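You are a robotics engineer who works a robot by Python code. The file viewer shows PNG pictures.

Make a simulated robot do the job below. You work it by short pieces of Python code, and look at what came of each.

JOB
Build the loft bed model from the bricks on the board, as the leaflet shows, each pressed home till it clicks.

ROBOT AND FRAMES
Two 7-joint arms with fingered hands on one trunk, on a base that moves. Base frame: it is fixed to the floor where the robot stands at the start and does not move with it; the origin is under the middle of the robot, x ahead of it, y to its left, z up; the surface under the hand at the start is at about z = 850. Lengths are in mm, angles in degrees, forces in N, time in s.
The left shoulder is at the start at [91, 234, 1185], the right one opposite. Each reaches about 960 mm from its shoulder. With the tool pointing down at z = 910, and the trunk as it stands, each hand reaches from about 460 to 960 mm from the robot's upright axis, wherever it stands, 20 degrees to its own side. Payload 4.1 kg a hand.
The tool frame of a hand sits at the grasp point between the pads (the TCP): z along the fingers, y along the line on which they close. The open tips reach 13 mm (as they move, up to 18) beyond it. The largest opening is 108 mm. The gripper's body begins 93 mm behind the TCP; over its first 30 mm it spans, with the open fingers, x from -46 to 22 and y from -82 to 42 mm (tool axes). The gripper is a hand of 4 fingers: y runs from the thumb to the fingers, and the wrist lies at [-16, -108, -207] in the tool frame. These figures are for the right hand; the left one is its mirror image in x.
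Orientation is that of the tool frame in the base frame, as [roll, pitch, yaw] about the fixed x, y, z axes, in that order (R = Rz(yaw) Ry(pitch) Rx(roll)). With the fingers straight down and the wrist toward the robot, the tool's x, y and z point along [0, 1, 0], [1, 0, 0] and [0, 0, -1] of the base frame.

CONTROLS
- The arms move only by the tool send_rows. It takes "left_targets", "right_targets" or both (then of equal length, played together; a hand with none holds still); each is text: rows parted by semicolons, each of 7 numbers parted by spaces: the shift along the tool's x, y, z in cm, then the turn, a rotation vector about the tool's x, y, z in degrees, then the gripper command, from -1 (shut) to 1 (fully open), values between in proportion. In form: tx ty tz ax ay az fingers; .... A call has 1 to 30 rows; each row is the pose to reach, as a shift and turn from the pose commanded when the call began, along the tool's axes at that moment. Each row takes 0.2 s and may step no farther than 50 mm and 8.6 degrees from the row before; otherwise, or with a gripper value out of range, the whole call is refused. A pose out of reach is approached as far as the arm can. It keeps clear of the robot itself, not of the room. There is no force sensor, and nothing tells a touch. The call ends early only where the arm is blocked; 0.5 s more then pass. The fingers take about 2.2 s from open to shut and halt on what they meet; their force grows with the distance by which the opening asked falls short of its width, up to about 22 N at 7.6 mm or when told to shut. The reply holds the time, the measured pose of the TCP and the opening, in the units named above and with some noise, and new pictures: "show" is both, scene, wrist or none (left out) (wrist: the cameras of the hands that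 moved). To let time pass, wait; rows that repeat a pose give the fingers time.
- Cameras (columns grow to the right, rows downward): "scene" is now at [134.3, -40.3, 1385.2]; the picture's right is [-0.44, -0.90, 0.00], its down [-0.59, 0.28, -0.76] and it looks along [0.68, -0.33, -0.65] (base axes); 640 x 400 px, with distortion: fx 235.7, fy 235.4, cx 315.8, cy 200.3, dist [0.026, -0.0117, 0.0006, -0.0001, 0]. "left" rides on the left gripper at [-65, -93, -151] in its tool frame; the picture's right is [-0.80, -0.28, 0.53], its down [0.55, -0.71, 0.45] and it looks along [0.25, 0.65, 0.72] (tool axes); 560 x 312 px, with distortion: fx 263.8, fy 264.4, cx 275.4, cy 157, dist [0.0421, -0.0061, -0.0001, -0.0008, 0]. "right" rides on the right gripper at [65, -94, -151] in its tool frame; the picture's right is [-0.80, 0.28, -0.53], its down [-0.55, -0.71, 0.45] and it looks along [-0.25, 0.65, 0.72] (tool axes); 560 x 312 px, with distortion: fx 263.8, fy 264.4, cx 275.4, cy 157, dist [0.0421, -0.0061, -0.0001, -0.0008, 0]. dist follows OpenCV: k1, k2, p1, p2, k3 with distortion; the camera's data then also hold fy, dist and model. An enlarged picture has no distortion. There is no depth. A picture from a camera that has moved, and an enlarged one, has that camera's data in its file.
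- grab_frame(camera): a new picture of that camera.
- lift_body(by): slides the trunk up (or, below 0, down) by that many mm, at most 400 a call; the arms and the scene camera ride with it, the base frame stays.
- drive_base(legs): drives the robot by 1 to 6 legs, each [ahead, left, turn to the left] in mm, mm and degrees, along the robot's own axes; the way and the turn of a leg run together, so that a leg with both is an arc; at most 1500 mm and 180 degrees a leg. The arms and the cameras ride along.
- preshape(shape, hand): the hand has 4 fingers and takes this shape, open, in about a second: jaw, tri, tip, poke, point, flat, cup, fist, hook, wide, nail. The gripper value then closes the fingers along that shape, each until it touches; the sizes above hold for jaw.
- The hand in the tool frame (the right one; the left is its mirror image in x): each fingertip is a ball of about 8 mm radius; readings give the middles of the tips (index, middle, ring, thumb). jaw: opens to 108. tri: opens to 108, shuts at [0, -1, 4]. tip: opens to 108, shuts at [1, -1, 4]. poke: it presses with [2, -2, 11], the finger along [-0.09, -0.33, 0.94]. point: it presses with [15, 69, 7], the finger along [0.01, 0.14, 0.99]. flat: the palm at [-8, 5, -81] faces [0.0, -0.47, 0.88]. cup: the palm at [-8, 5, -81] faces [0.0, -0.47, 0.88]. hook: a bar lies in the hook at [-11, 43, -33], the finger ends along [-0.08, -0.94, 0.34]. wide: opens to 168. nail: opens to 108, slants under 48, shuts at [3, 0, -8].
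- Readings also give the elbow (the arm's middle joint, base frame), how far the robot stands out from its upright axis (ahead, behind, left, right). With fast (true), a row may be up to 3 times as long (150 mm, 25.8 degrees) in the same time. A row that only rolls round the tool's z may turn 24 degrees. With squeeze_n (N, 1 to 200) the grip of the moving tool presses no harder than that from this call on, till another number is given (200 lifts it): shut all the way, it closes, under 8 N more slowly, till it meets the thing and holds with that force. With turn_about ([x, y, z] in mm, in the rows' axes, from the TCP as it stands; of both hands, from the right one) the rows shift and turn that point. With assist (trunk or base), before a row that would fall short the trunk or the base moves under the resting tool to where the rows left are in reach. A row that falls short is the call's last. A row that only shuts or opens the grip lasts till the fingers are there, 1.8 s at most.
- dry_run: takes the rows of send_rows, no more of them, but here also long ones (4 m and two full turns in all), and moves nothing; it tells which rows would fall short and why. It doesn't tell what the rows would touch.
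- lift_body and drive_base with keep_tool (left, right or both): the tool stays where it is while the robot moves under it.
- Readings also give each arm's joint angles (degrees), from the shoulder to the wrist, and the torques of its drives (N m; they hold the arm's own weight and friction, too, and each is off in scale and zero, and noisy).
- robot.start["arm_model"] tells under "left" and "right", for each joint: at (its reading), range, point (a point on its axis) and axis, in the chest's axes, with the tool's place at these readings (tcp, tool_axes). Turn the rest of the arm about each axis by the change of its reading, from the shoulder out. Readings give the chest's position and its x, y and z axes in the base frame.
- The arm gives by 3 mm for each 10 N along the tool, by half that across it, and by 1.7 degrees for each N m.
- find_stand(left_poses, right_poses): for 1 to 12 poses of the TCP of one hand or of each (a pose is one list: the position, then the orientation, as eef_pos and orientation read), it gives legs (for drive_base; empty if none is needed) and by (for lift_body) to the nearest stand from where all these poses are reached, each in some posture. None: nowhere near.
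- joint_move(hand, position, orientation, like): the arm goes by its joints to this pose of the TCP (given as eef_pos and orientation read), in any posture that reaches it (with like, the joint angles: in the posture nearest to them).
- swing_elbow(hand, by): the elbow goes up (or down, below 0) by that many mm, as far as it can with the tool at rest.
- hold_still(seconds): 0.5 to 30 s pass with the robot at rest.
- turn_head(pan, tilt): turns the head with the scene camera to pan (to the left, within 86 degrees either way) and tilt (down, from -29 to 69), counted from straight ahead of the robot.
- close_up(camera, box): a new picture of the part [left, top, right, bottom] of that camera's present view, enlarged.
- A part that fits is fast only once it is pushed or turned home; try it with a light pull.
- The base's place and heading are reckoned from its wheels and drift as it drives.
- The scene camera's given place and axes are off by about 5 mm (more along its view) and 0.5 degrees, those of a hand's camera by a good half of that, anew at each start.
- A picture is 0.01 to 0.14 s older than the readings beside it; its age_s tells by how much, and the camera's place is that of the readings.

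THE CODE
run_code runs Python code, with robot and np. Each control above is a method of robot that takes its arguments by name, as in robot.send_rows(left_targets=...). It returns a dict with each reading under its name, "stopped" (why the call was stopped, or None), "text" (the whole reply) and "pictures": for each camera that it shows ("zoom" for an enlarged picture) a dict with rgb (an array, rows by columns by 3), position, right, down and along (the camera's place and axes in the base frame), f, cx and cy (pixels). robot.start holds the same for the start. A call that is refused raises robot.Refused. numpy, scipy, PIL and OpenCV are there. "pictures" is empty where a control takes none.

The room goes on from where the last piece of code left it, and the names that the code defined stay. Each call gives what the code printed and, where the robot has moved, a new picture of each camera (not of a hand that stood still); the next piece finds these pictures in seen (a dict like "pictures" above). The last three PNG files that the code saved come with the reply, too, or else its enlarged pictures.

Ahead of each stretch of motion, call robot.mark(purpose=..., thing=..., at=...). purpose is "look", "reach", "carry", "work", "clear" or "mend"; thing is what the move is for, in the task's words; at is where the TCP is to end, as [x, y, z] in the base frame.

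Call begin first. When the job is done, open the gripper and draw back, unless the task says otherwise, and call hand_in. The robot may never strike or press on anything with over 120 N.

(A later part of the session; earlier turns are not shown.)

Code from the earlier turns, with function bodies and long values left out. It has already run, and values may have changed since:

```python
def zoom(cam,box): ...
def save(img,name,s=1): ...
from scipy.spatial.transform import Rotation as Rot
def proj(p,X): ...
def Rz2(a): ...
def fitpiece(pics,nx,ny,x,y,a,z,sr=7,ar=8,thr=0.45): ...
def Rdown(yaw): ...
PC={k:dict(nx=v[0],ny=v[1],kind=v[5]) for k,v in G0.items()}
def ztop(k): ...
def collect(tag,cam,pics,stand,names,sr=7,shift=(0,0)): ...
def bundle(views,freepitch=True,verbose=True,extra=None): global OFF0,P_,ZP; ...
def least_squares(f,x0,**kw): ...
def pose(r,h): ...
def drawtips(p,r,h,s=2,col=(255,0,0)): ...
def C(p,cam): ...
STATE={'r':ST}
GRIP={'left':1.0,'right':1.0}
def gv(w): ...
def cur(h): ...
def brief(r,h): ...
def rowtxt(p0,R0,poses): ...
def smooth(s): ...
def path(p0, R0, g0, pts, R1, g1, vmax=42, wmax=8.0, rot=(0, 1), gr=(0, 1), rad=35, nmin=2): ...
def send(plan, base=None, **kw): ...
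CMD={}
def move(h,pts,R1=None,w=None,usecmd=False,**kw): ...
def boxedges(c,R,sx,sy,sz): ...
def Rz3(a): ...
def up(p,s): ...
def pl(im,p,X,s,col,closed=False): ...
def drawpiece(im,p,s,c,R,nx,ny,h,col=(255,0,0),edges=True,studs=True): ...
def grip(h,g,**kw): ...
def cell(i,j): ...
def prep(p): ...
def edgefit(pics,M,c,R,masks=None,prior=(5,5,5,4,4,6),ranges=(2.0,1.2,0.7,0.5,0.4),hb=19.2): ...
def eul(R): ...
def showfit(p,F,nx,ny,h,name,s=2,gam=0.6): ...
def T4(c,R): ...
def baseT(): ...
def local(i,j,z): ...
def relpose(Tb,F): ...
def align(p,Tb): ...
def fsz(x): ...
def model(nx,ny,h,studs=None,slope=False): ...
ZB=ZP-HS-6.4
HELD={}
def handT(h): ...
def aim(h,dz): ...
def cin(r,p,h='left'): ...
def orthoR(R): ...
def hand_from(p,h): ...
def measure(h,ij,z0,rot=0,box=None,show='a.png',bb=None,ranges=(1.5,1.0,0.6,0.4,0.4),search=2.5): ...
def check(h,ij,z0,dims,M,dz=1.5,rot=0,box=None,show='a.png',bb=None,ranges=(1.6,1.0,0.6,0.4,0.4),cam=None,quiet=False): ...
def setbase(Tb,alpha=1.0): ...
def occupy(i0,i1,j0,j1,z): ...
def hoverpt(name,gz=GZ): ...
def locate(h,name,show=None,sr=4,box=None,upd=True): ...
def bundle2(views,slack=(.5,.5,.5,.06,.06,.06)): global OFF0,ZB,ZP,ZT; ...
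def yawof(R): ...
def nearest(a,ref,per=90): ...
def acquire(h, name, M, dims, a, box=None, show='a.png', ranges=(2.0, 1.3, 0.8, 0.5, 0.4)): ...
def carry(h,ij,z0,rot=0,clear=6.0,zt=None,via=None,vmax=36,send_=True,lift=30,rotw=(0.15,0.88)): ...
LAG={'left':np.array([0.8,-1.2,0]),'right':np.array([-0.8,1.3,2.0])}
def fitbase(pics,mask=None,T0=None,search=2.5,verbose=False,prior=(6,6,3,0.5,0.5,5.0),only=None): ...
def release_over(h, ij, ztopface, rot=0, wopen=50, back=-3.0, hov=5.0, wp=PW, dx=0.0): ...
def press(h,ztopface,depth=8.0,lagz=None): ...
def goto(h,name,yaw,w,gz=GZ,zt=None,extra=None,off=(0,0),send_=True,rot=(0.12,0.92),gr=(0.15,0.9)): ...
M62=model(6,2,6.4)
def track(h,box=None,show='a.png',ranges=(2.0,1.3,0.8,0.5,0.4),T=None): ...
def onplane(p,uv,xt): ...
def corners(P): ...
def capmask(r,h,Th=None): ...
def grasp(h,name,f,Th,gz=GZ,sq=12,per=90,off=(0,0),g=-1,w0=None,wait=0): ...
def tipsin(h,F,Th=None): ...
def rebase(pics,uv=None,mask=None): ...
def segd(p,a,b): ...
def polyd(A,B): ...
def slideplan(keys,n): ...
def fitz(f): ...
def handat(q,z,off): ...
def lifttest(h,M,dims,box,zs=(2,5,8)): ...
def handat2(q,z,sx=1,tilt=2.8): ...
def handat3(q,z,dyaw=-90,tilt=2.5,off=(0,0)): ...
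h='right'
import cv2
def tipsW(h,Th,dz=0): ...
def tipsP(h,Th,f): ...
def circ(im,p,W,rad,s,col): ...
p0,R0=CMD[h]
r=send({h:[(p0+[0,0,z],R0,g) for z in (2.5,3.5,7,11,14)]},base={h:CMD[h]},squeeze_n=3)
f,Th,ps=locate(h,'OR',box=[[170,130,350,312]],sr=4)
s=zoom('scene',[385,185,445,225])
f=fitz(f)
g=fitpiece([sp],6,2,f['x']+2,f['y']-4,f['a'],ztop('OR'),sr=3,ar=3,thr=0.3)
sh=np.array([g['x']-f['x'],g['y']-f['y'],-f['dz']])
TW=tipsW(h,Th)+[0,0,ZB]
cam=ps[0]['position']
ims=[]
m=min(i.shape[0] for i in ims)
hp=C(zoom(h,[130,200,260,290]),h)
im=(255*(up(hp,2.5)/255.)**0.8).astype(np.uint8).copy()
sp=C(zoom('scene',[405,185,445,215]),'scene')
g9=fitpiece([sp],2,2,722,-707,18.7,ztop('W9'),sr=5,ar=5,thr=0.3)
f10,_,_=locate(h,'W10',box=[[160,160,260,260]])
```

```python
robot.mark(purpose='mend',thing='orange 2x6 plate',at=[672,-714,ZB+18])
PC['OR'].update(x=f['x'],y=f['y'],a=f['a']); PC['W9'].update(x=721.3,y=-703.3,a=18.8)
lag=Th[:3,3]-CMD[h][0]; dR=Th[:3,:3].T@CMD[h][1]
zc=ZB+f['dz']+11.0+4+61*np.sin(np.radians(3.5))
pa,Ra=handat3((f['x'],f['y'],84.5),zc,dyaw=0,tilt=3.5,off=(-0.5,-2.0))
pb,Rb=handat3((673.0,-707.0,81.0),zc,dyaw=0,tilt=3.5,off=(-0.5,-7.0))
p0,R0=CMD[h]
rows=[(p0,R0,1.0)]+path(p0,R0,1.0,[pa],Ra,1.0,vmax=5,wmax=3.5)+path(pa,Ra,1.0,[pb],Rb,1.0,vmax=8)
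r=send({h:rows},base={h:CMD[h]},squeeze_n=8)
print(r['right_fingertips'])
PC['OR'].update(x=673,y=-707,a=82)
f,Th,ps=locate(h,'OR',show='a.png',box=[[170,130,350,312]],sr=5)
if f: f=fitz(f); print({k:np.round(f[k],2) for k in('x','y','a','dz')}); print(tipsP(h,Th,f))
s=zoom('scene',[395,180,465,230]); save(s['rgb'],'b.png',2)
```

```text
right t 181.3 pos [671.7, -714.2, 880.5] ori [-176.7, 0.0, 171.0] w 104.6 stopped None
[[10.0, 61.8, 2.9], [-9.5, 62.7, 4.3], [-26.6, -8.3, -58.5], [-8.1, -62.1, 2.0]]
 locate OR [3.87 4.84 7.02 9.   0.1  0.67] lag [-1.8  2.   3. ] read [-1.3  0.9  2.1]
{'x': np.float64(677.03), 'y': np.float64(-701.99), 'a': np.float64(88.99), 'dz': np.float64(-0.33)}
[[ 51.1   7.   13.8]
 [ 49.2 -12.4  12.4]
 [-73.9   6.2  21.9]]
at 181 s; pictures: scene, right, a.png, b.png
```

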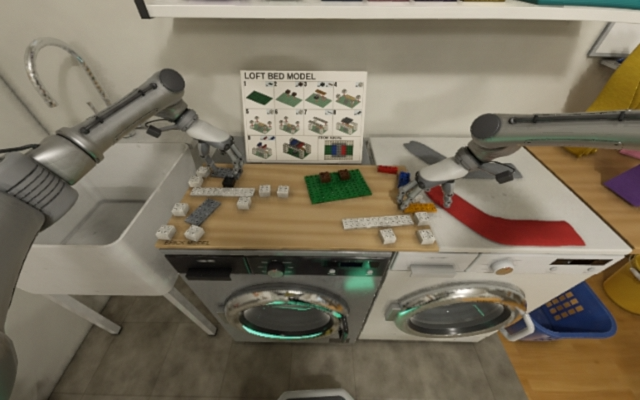

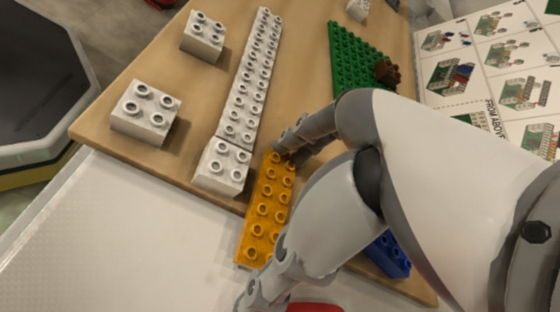

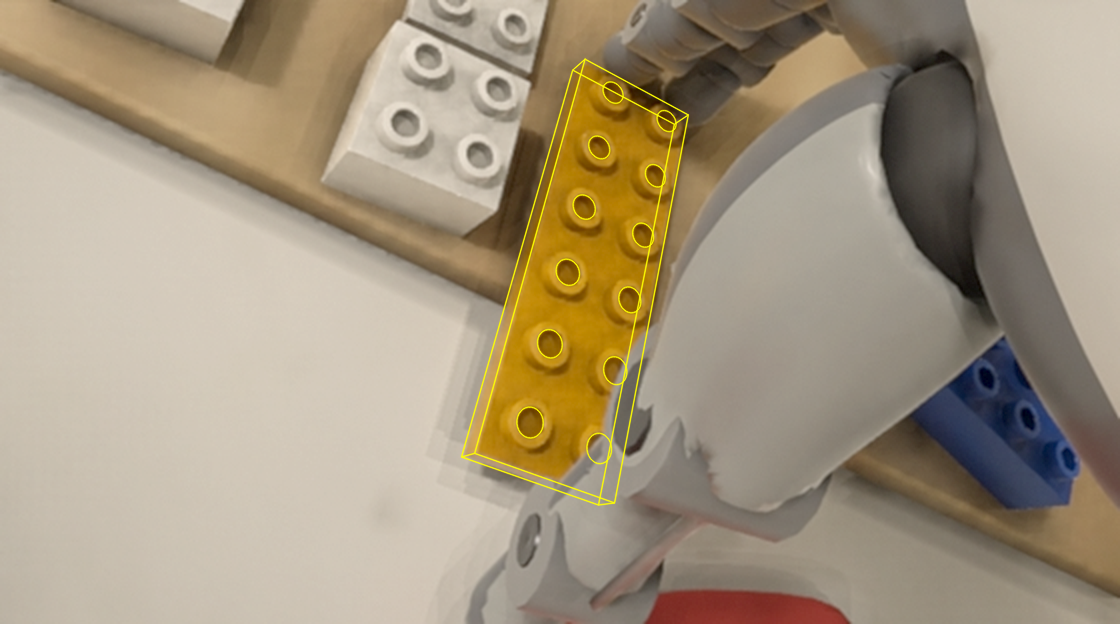

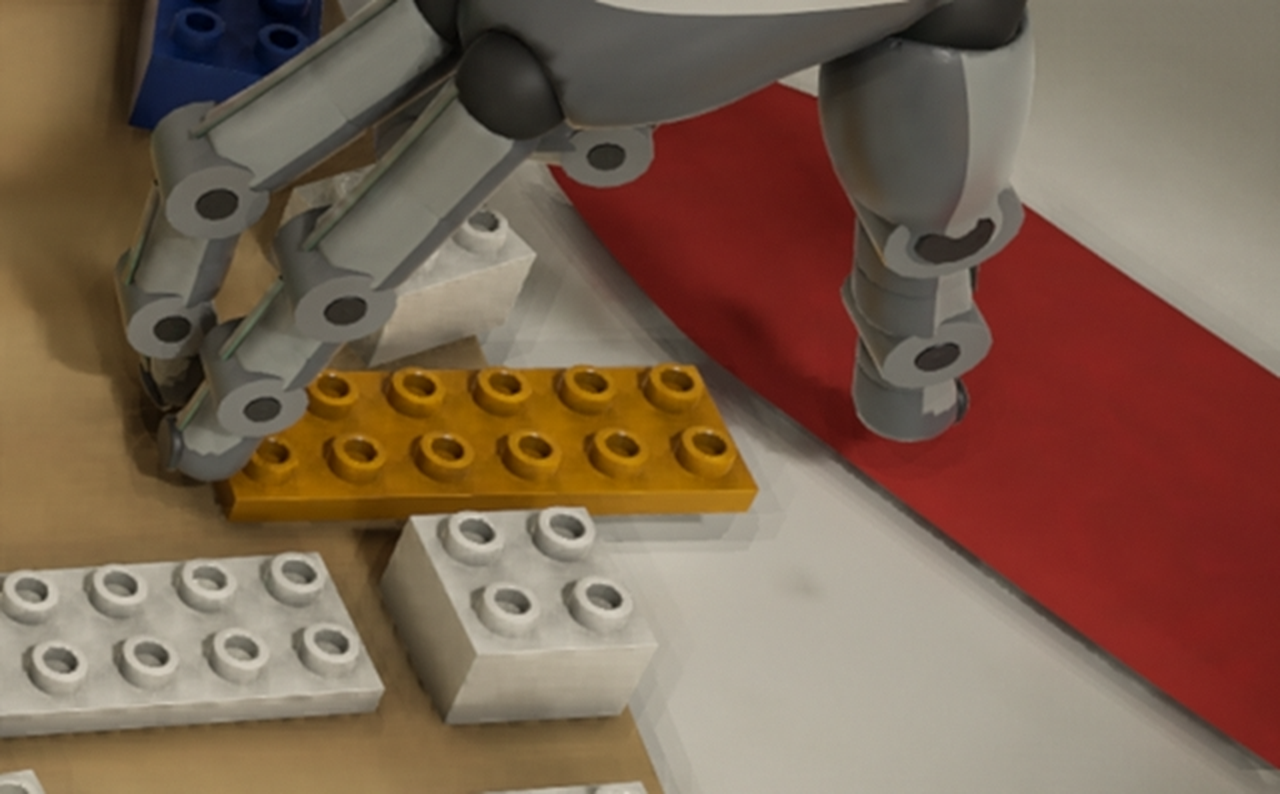

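```python
robot.mark(purpose='mend',thing='orange 2x6 plate',at=[674,-742,ZB+42])
PC['OR'].update(x=f['x'],y=f['y'],a=f['a'])
p0,R0=CMD[h]; p1=p0+[3.5,-6.0,0]
rows=path(p0,R0,1.0,[p1],R0,1.0,vmax=3.5)
p2=p1+[0,2.5,6]; rows+=[(p2,R0,1.0)]
tg=np.array([674,-741,ZB+44])-LAG[h]
rows+=path(p2,R0,1.0,[np.r_[p2[:2]+[0,-2],ZB+46],tg],Rdown(-4),gv(42),vmax=14,wmax=8.2,rot=(0.12,1),gr=(0.12,0.85),rad=8)
print(robot.dry_run(right_targets=rowtxt(p0,R0,rows[:30]))['text'][:200])
r=send({h:rows},base={h:CMD[h]})
print(r['right_fingertips'],r['right_joint angles'])
PC['OR'].update(x=677.5,y=-708,a=86)
f,Th,ps=locate(h,'OR',show='a.png',box=[[150,140,330,300]],sr=5)
if f: f=fitz(f); print({k:np.round(f[k],2) for k in('x','y','a','dz')}); print(tipsP(h,Th,f))
s=zoom('scene',[395,180,465,230]); save(s['rgb'],'b.png',2)
```

```text
every row is in reach
right fingertips at the last pose, as now bent (base frame): [[736.0, -736.0, 902.0], [736.0, -756.0, 901.0], [664.0, -768.0, 964.0], [611.0, -745.0, 903.0]]
right t 185.4 pos [673.6, -741.7, 906.1] ori [-179.9, -0.1, 86.0] w 42.7 stopped None
[[8.7, 27.9, 4.5], [-9.3, 27.9, 4.3], [-27.4, -8.5, -59.9], [-2.5, -30.6, 2.5]] [82.0, 86.8, -107.7, 126.8, 36.1, -46.7, 89.6]
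 locate OR [ 0.5   0.54  4.11 12.    0.03  0.77] lag [-0.1 -0.2  2.6] read [-1.2  0.8  2.7]
{'x': np.float64(678.02), 'y': np.float64(-707.46), 'a': np.float64(90.11), 'dz': np.float64(-0.04)}
[[-28.5 -25.1  40.1]
 [-46.4 -23.8  40.4]
 [-35.5  34.1  42.1]]
at 185 s; pictures: scene, right, a.png, b.png
```

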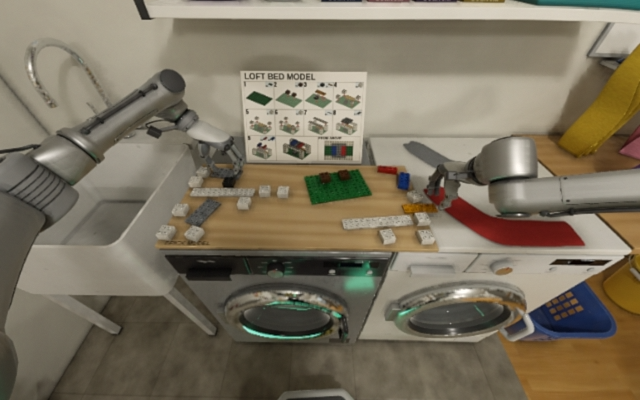

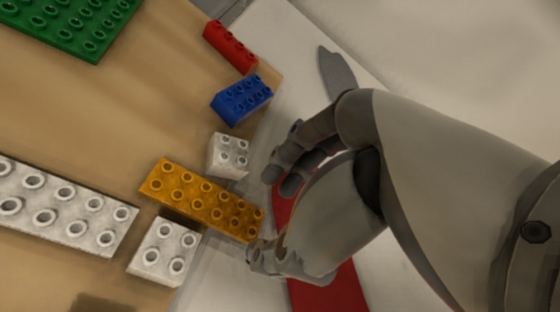

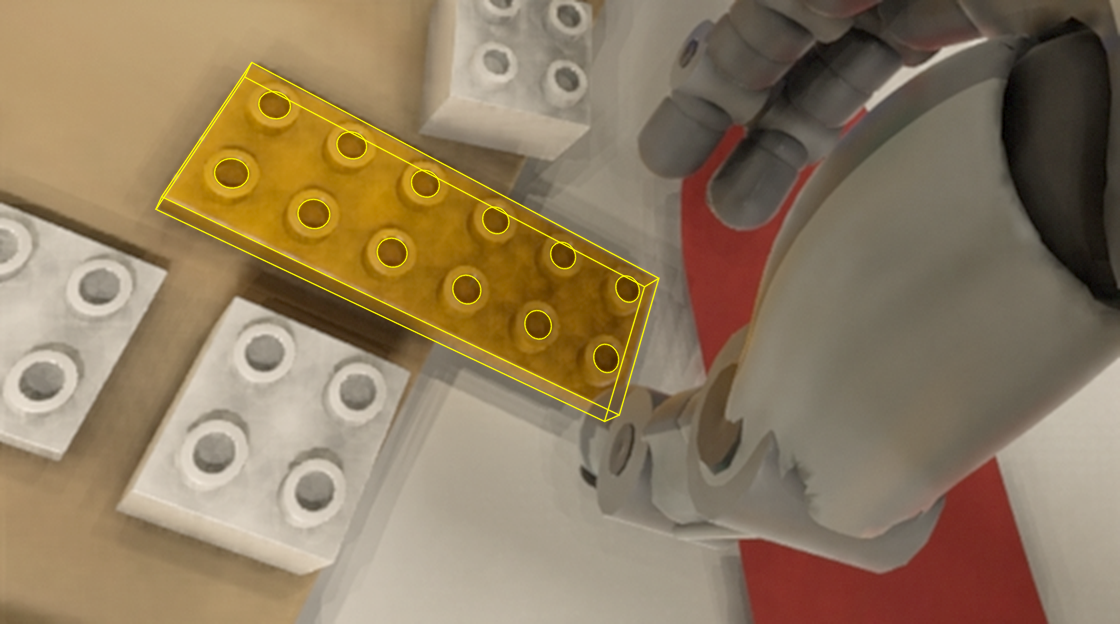

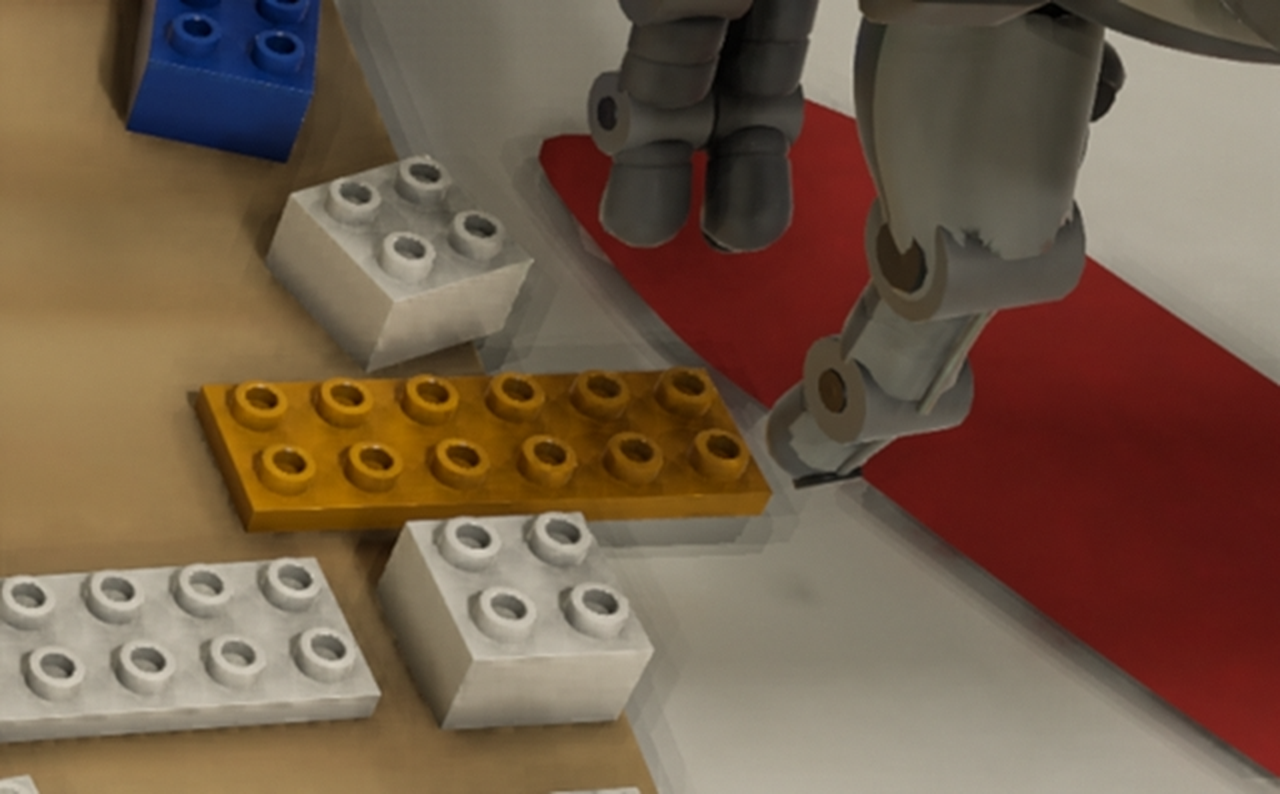

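```python
PC['OR'].update(x=f['x'],y=f['y'],a=f['a'])
f9,_,_=locate(h,'W9',box=[[190,120,270,190]]); 
if f9: PC['W9'].update(x=f9['x'],y=f9['y'],a=f9['a']); print('W9 corner',np.array([f9['x'],f9['y']])+Rz2(f9['a'])@[-15.8,-15.8])
robot.mark(purpose='reach',thing='orange 2x6 plate',at=[676,-740,ZB+8])
lag=Th[:3,3]-CMD[h][0]; dR=Th[:3,:3].T@CMD[h][1]
p1,R1=handat3((f['x'],f['y'],f['a']),ZB+f['dz']+8.0,dyaw=-90,tilt=-1.5,off=(-32.5,-3.0))
p0,R0=CMD[h]
r=send({h:path(p0,R0,GRIP[h],[np.r_[p1[:2],p0[2]-12],p1],R1,GRIP[h],vmax=10,rot=(0,0.6),rad=8)},base={h:CMD[h]})
print(r['right_fingertips'])
f,Th,ps=locate(h,'OR',show='a.png',box=[[150,130,330,290]],sr=3)
if f: f=fitz(f); print({k:np.round(f[k],2) for k in('x','y','a','dz')}); print(tipsP(h,Th,f))
s=zoom('scene',[405,188,455,220]); save(s['rgb'],'b.png',2)
```

```text
locate W9 [-0.23 -1.49  0.18  4.    0.05  0.66] lag [-0.1 -0.2  2.6] read [-1.2  0.8  2.7]
W9 corner [ 711.27 -724.87]
right t 187.2 pos [673.5, -739.1, 868.8] ori [178.6, -0.1, 90.2] w 42.7 stopped None
[[8.8, 29.2, 4.1], [-9.3, 27.9, 4.3], [-27.4, -8.5, -59.9], [-2.5, -30.6, 2.5]]
 locate OR [-0.47  0.9  -0.25 12.    0.12  0.67] lag [-1.1  0.7  2.4] read [-1.7  0.7  2.1]
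{'x': np.float64(677.71), 'y': np.float64(-706.62), 'a': np.float64(89.89), 'dz': np.float64(-0.25)}
[[-23.5 -25.7   4.6]
 [-41.6 -24.5   4.4]
 [-35.1  34.1   4.7]]
at 187 s; pictures: scene, right, a.png, b.png
```

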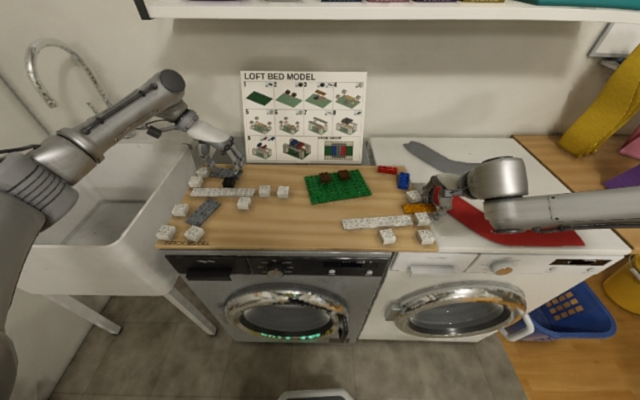

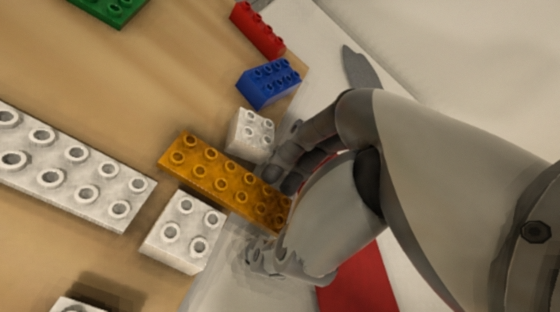

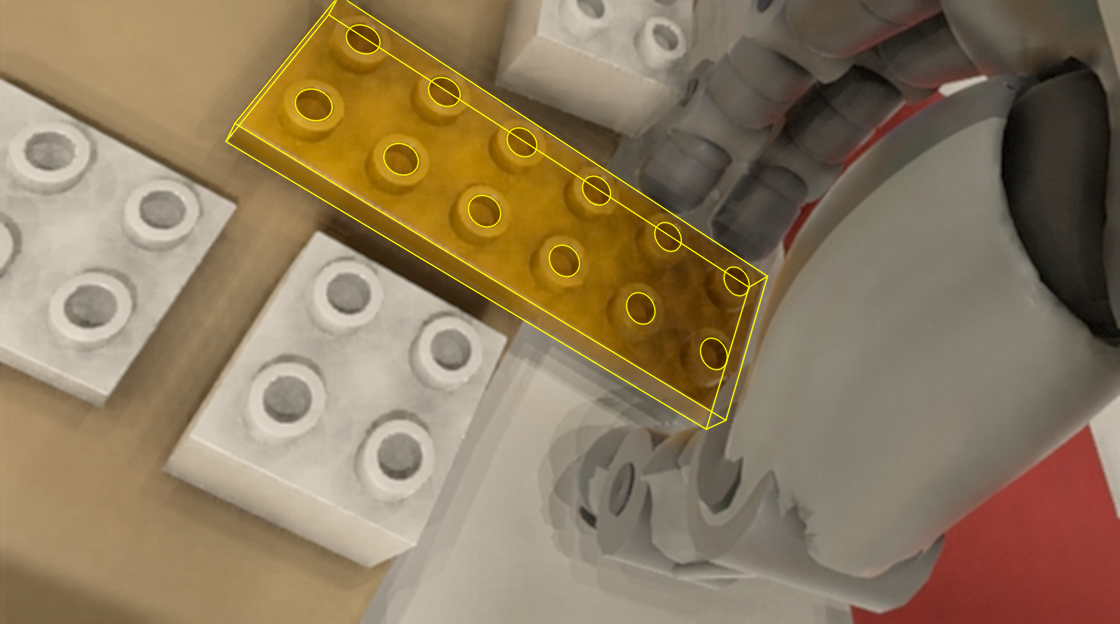

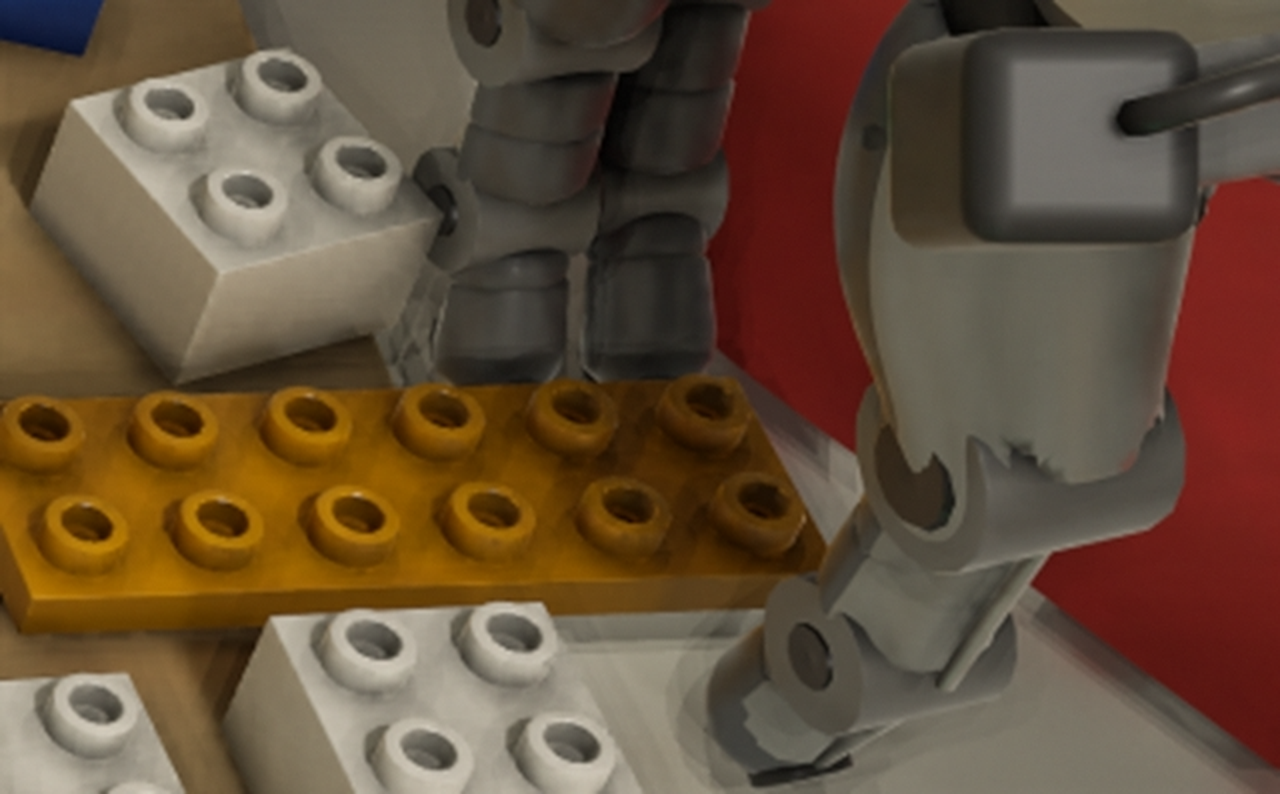

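```python
robot.mark(purpose='carry',thing='orange 2x6 plate',at=[677,-739,ZB+17])
p0,R0=CMD[h]; ey=R0[:,1]*[1,1,0]
rows=[(p0+ey*1.5,R0,gv(36)),(p0+ey*3,R0,gv(30)),(p0+ey*3.5,R0,gv(26)),(p0+ey*3.5,R0,gv(26)),(p0+ey*3.5,R0,gv(26))]
r=send({h:rows},base={h:CMD[h]},squeeze_n=8); print(r['right_fingertips'])
F,Th=acquire(h,'OR',M62,(6,2,6.4),f['a'],box=[[150,130,330,290]]); print(tipsin(h,F))
s=zoom('scene',[405,188,455,220]); save(s['rgb'],'b.png',2)
```

```text
right t 189.3 pos [678.6, -740.0, 870.3] ori [178.6, -0.1, 90.1] w 25.8 stopped None
[[8.8, 18.8, 4.2], [-9.0, 18.1, 2.3], [-26.5, -8.3, -62.4], [0.2, -15.9, 2.2]]
 gripped: z -4.05 tilt [-3.1 -5.3  2.6] inhand [31.8  2.3 14.4] inl 173 / 282 lag [-1.  -0.2  4.9]
[array([-22.6, -16. ,  11.9]), array([-29.6,  19. ,  15.6])]
at 189 s; pictures: scene, right, a.png, b.png
```

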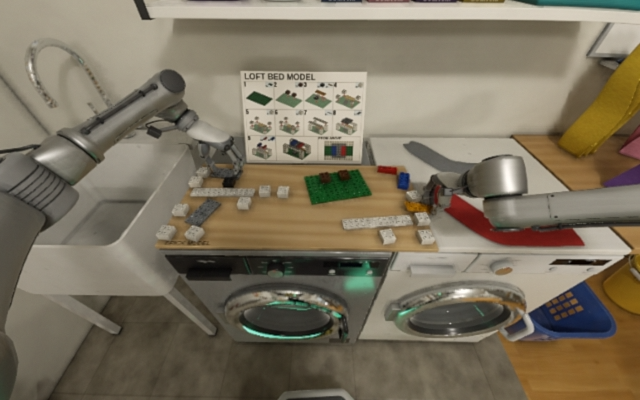

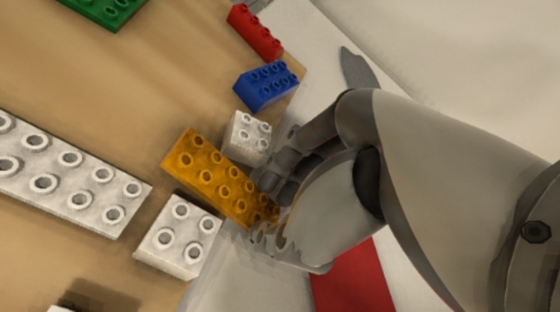

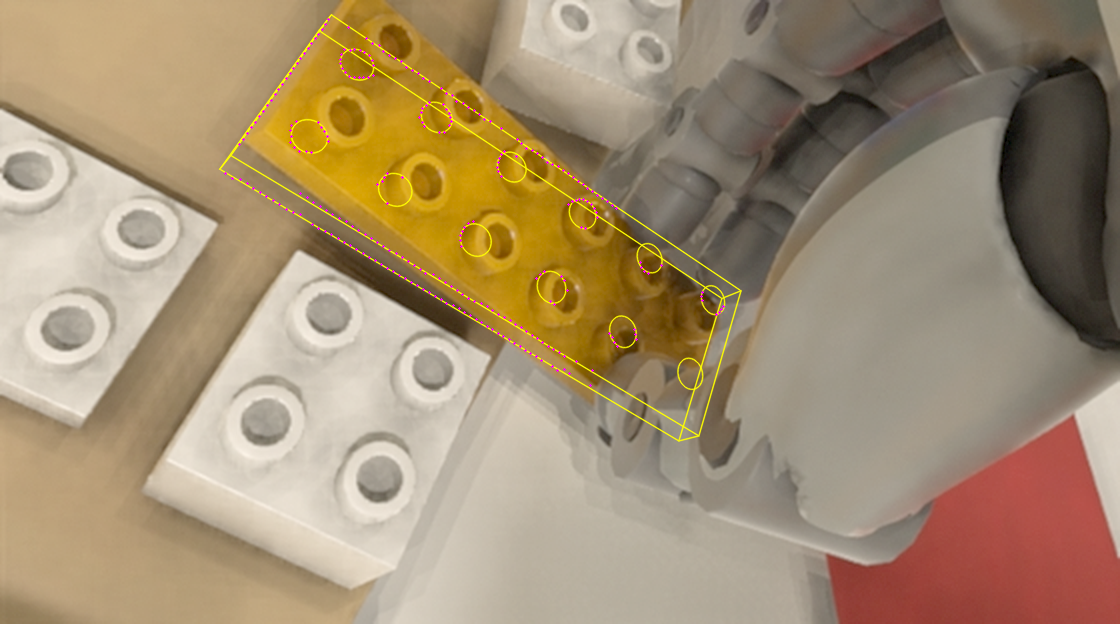

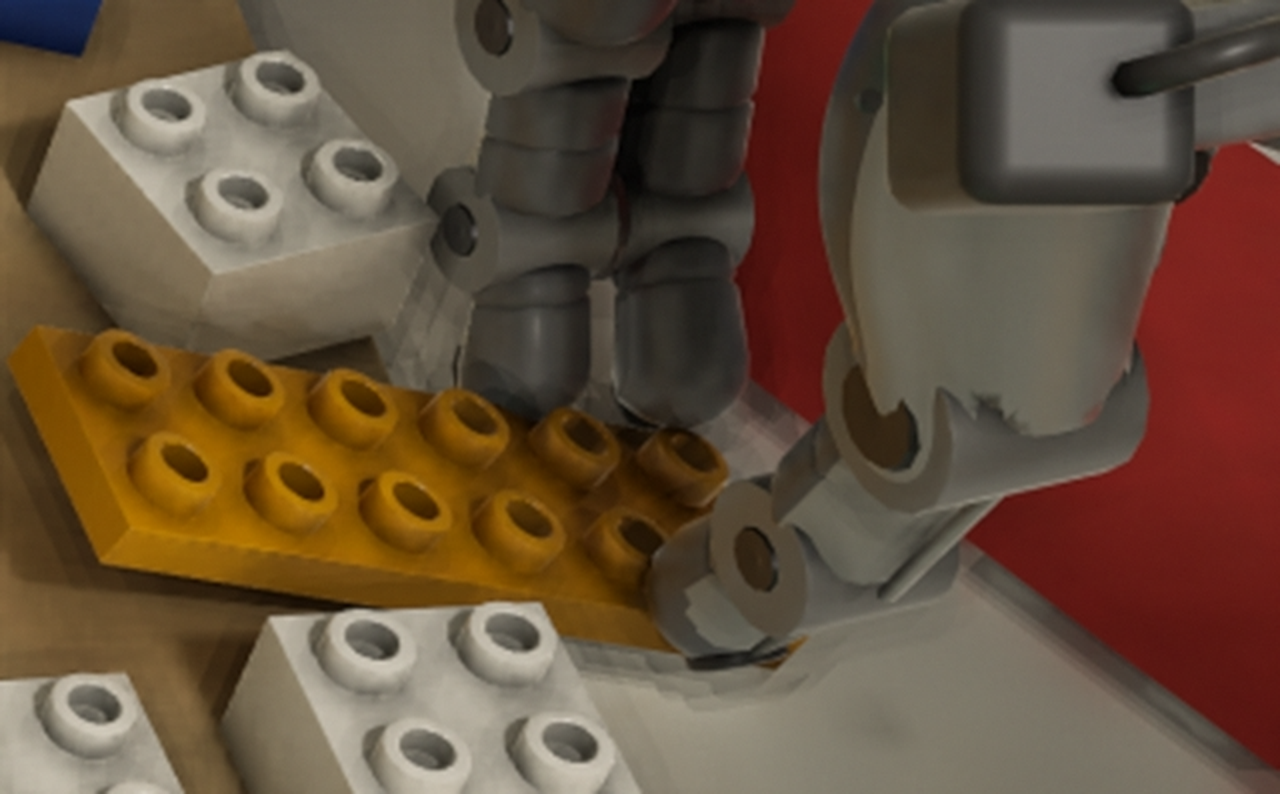

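```python
ps=[C(zoom(h,[150,120,330,290]),h)]; Th=hand_from(ps[0],h); mk=capmask(STATE['r'],h,Th)
best=None
for pit in (-10,-13,-16):
  for ya in (82,85,88):
    for yy in (-706,-709):
      R_=Rz3(ya)@Rot.from_euler('y',pit,degrees=True).as_matrix(); 
      G=edgefit(ps,M62,[679,yy,ZB+2],R_,[mk],ranges=(2.5,1.6,1.0,0.6,0.4),hb=6.4)
      if best is None or G['inl']>best['inl']: best=G
F=best; print(F['c']-[0,0,ZB],eul(F['R']),F['inl'],F['n']); showfit(ps[0],F,6,2,6.4,'a.png')
Tp=T4(F['c'],F['R']); print([(np.linalg.inv(Tp)@Th@np.r_[t,1])[:3].round(1) for t in np.array(STATE['r'][h+'_fingertips'])[[0,1,3]]])
sp=C(zoom('scene',[412,196,447,218]),'scene'); G=edgefit([sp],M62,F['c']+[1.5,-2,0],F['R'],None,ranges=(3,2,1.3,0.8,0.5),hb=6.4,prior=(5,5,0.1,0.3,0.3,0.3)); sh=G['c']-F['c']; print(sh,G['inl'],G['n'])
im=(255*(up(sp,2)/255.)**0.7).astype(np.uint8).copy(); drawpiece(im,sp,2,G['c'],G['R'],6,2,6.4,(255,255,0))
for W in tipsW(h,Th)+[0,0,ZB]: circ(im,sp,W+sh,8,2,(0,255,0))
save(im,'b.png')
```

```text
[ 676.58 -707.85    3.14] [ -0.36 -17.04  91.94] 432 451
[array([-21.9, -19.2,  10.2]), array([-38.4, -17.9,  17.2]), array([-28.8,  15.8,  13.7])]
[ 0.04 -0.61  0.  ] 320 449
at 189 s; pictures: a.png, b.png
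```

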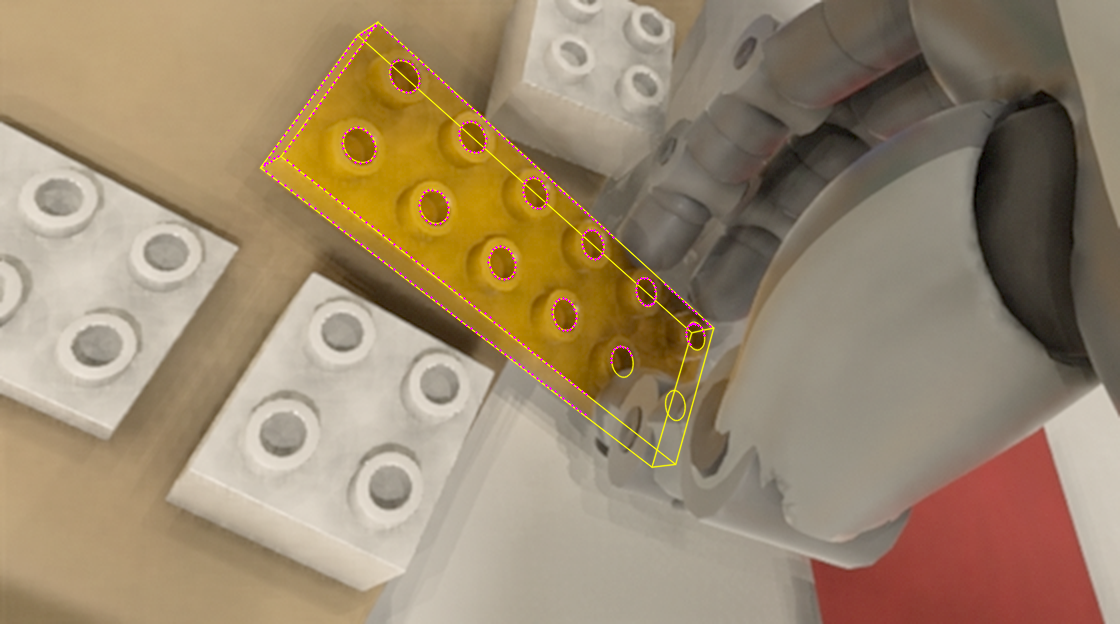

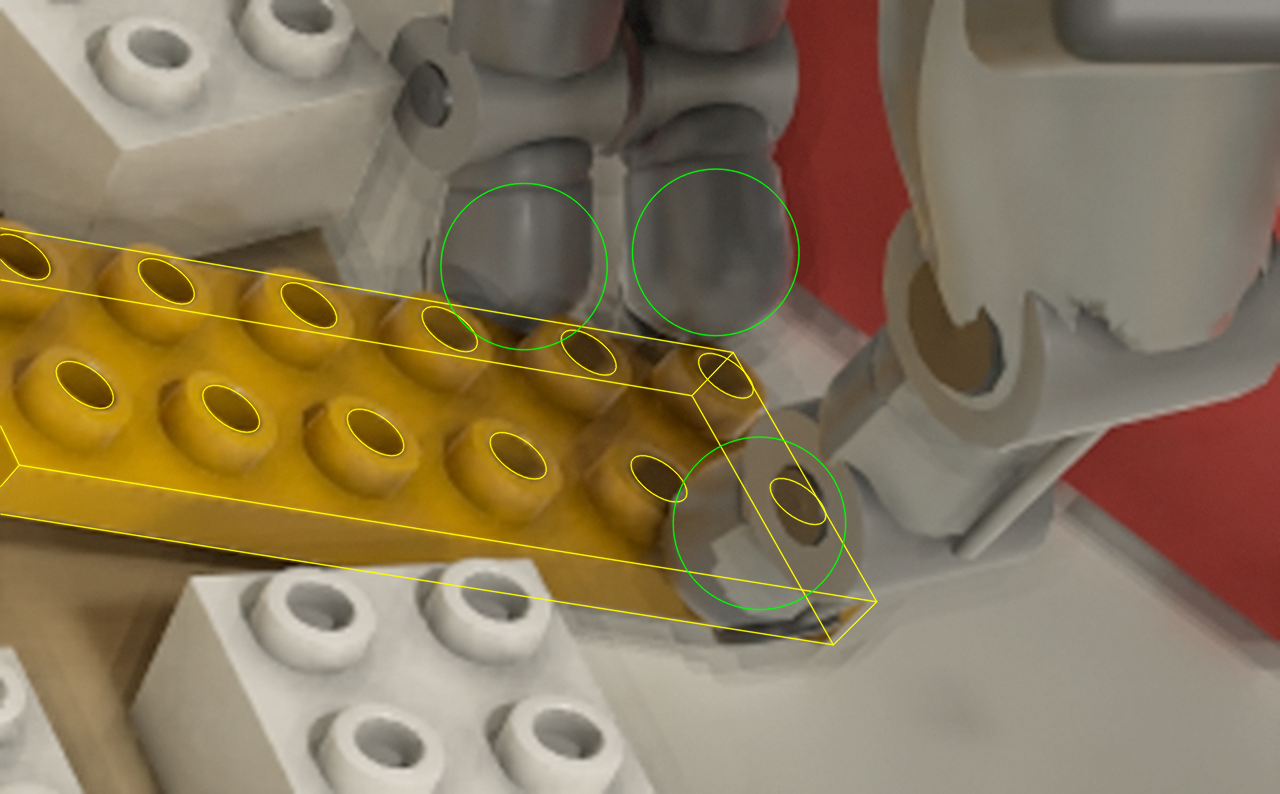

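```python
robot.mark(purpose='mend',thing='orange 2x6 plate',at=[676,-739,ZB+5.5])
p0,R0=CMD[h]; ey=R0[:,1]*[1,1,0]
rows=[(p0-ey*0.5,R0,gv(30)),(p0-ey*1.0,R0,gv(34)),(p0-ey*1.5,R0,gv(38)),(p0-ey*2,R0,gv(42)),(p0-ey*2,R0,gv(42)),(p0-ey*2-[0,0,2.5],R0,gv(42))]
r=send({h:rows},base={h:CMD[h]},squeeze_n=8); print(r['right_fingertips'])
PC['OR'].update(x=676.6,y=-707.5,a=91.9)
f,Th,ps=locate(h,'OR',show='a.png',box=[[150,130,330,290]],sr=4)
if f: f=fitz(f); print({k:np.round(f[k],2) for k in('x','y','a','dz')}); print(tipsP(h,Th,f))
s=zoom('scene',[405,188,455,220]); save(s['rgb'],'b.png',2)
```

```text
right t 191.8 pos [674.6, -738.9, 865.7] ori [178.9, -0.1, 90.2] w 41.1 stopped None
[[8.8, 28.6, 4.1], [-9.4, 29.8, 4.4], [-26.9, -8.4, -59.8], [-2.2, -28.9, 2.6]]
 locate OR [ 1.4   0.29  0.39 12.    0.21  0.67] lag [-1.1  0.5  3.3] read [-2.1  0.9  1.5]
{'x': np.float64(677.29), 'y': np.float64(-706.99), 'a': np.float64(92.31), 'dz': np.float64(1.04)}
[[-24.5 -26.    1.7]
 [-42.8 -26.5   1.5]
 [-33.4  31.9   1.9]]
at 192 s; pictures: scene, right, a.png, b.png
```

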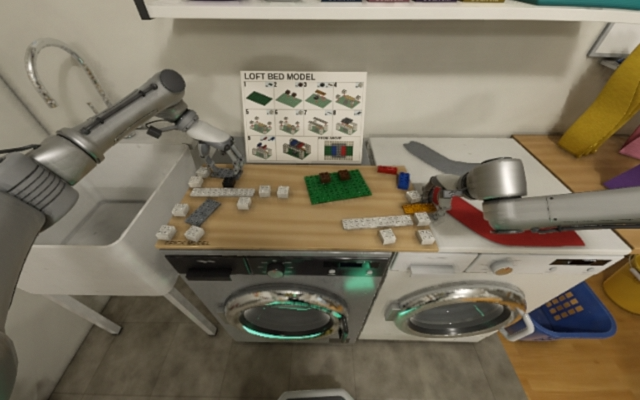

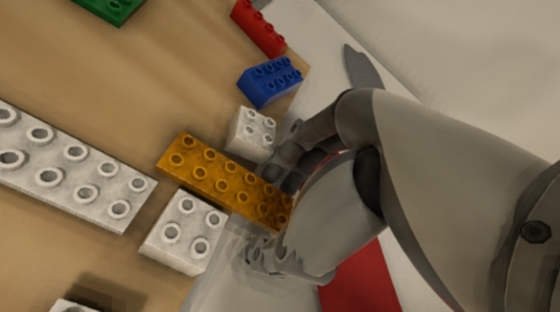

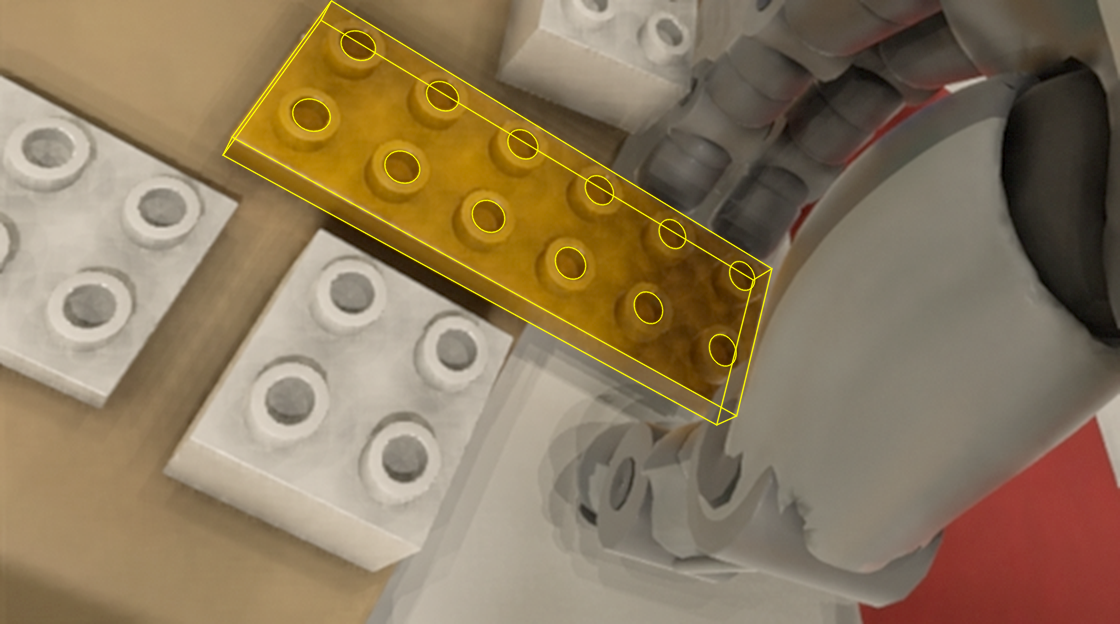

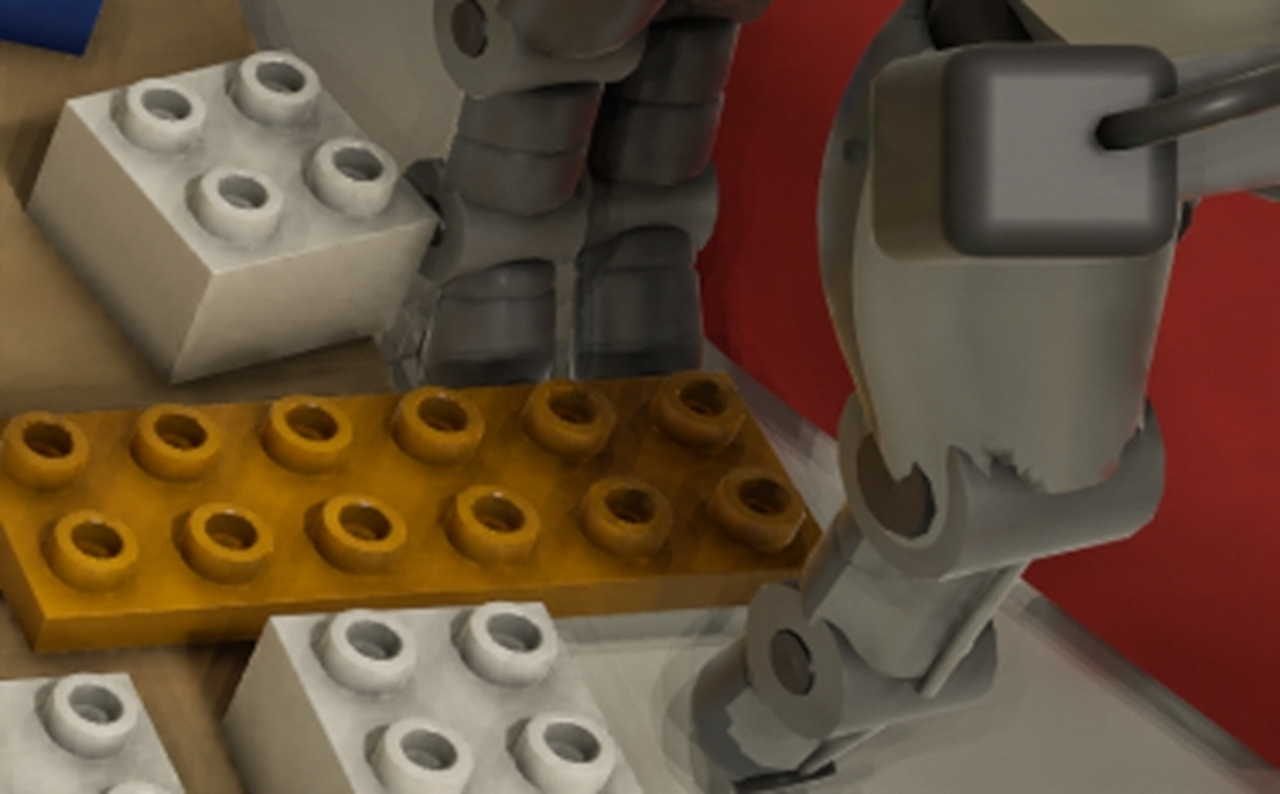

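```python
robot.mark(purpose='reach',thing='orange 2x6 plate',at=[677,-739,ZB+5.5])
PC['OR'].update(x=f['x'],y=f['y'],a=f['a'])
p0,R0=CMD[h]; ey=R0[:,1]*[1,1,0]
rows=[(p0+ey*1.5,R0,gv(37)),(p0+ey*1.5,R0,gv(28))]
r=send({h:rows},base={h:CMD[h]},squeeze_n=4); print(r['right_fingertips'])
def fit6(h,M,c,R_,box,dims,pits=(0,),rolls=(0,),show='a.png',ranges=(2.5,1.6,1.0,0.6,0.4)):
    ps=[C(zoom(h,b),h) for b in box]; Th=hand_from(ps[0],h); mk=capmask(STATE['r'],h,Th); best=None
    for pit in pits:
        for ro in rolls:
            G=edgefit(ps,M,c,R_@Rot.from_euler('xy',[ro,pit],degrees=True).as_matrix(),[mk]*len(ps),ranges=ranges,hb=dims[2])
            if best is None or G['inl']>best['inl']: best=G
    F=best; Tp=T4(F['c'],F['R']); print(' pose',(F['c']-[0,0,ZB]).round(1),eul(F['R']).round(1),F['inl'],'/',F['n'],'lag',(Th[:3,3]-CMD[h][0]).round(1))
    print(' tips',[(np.linalg.inv(Tp)@Th@np.r_[t,1])[:3].round(1).tolist() for t in np.array(STATE['r'][h+'_fingertips'])[[0,1,3]]])
    if show: showfit(ps[0],F,*dims,show)
    return F,Th
F,Th=fit6(h,M62,[f['x'],f['y'],ZB+f['dz']],Rz3(f['a']-1),[[150,120,330,290]],(6,2,6.4),pits=(0,-4,4,-10))
s=zoom('scene',[405,188,455,220]); save(s['rgb'],'b.png',2)
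```

```text
right t 193.1 pos [676.6, -740.1, 865.2] ori [178.7, -0.2, 90.2] w 29.2 stopped None
[[9.0, 21.8, 4.1], [-8.9, 23.3, 5.0], [-27.0, -7.4, -60.6], [-1.2, -22.3, 3.2]]
 pose [ 676.1 -707.9    0.1] [-0.2 -9.  92.4] 423 / 479 lag [-1.7  0.3  1.6]
 tips [[-23.1, -21.3, 4.4], [-40.9, -22.1, 6.3], [-31.4, 23.1, 5.7]]
at 193 s; pictures: scene, right, a.png, b.png
```

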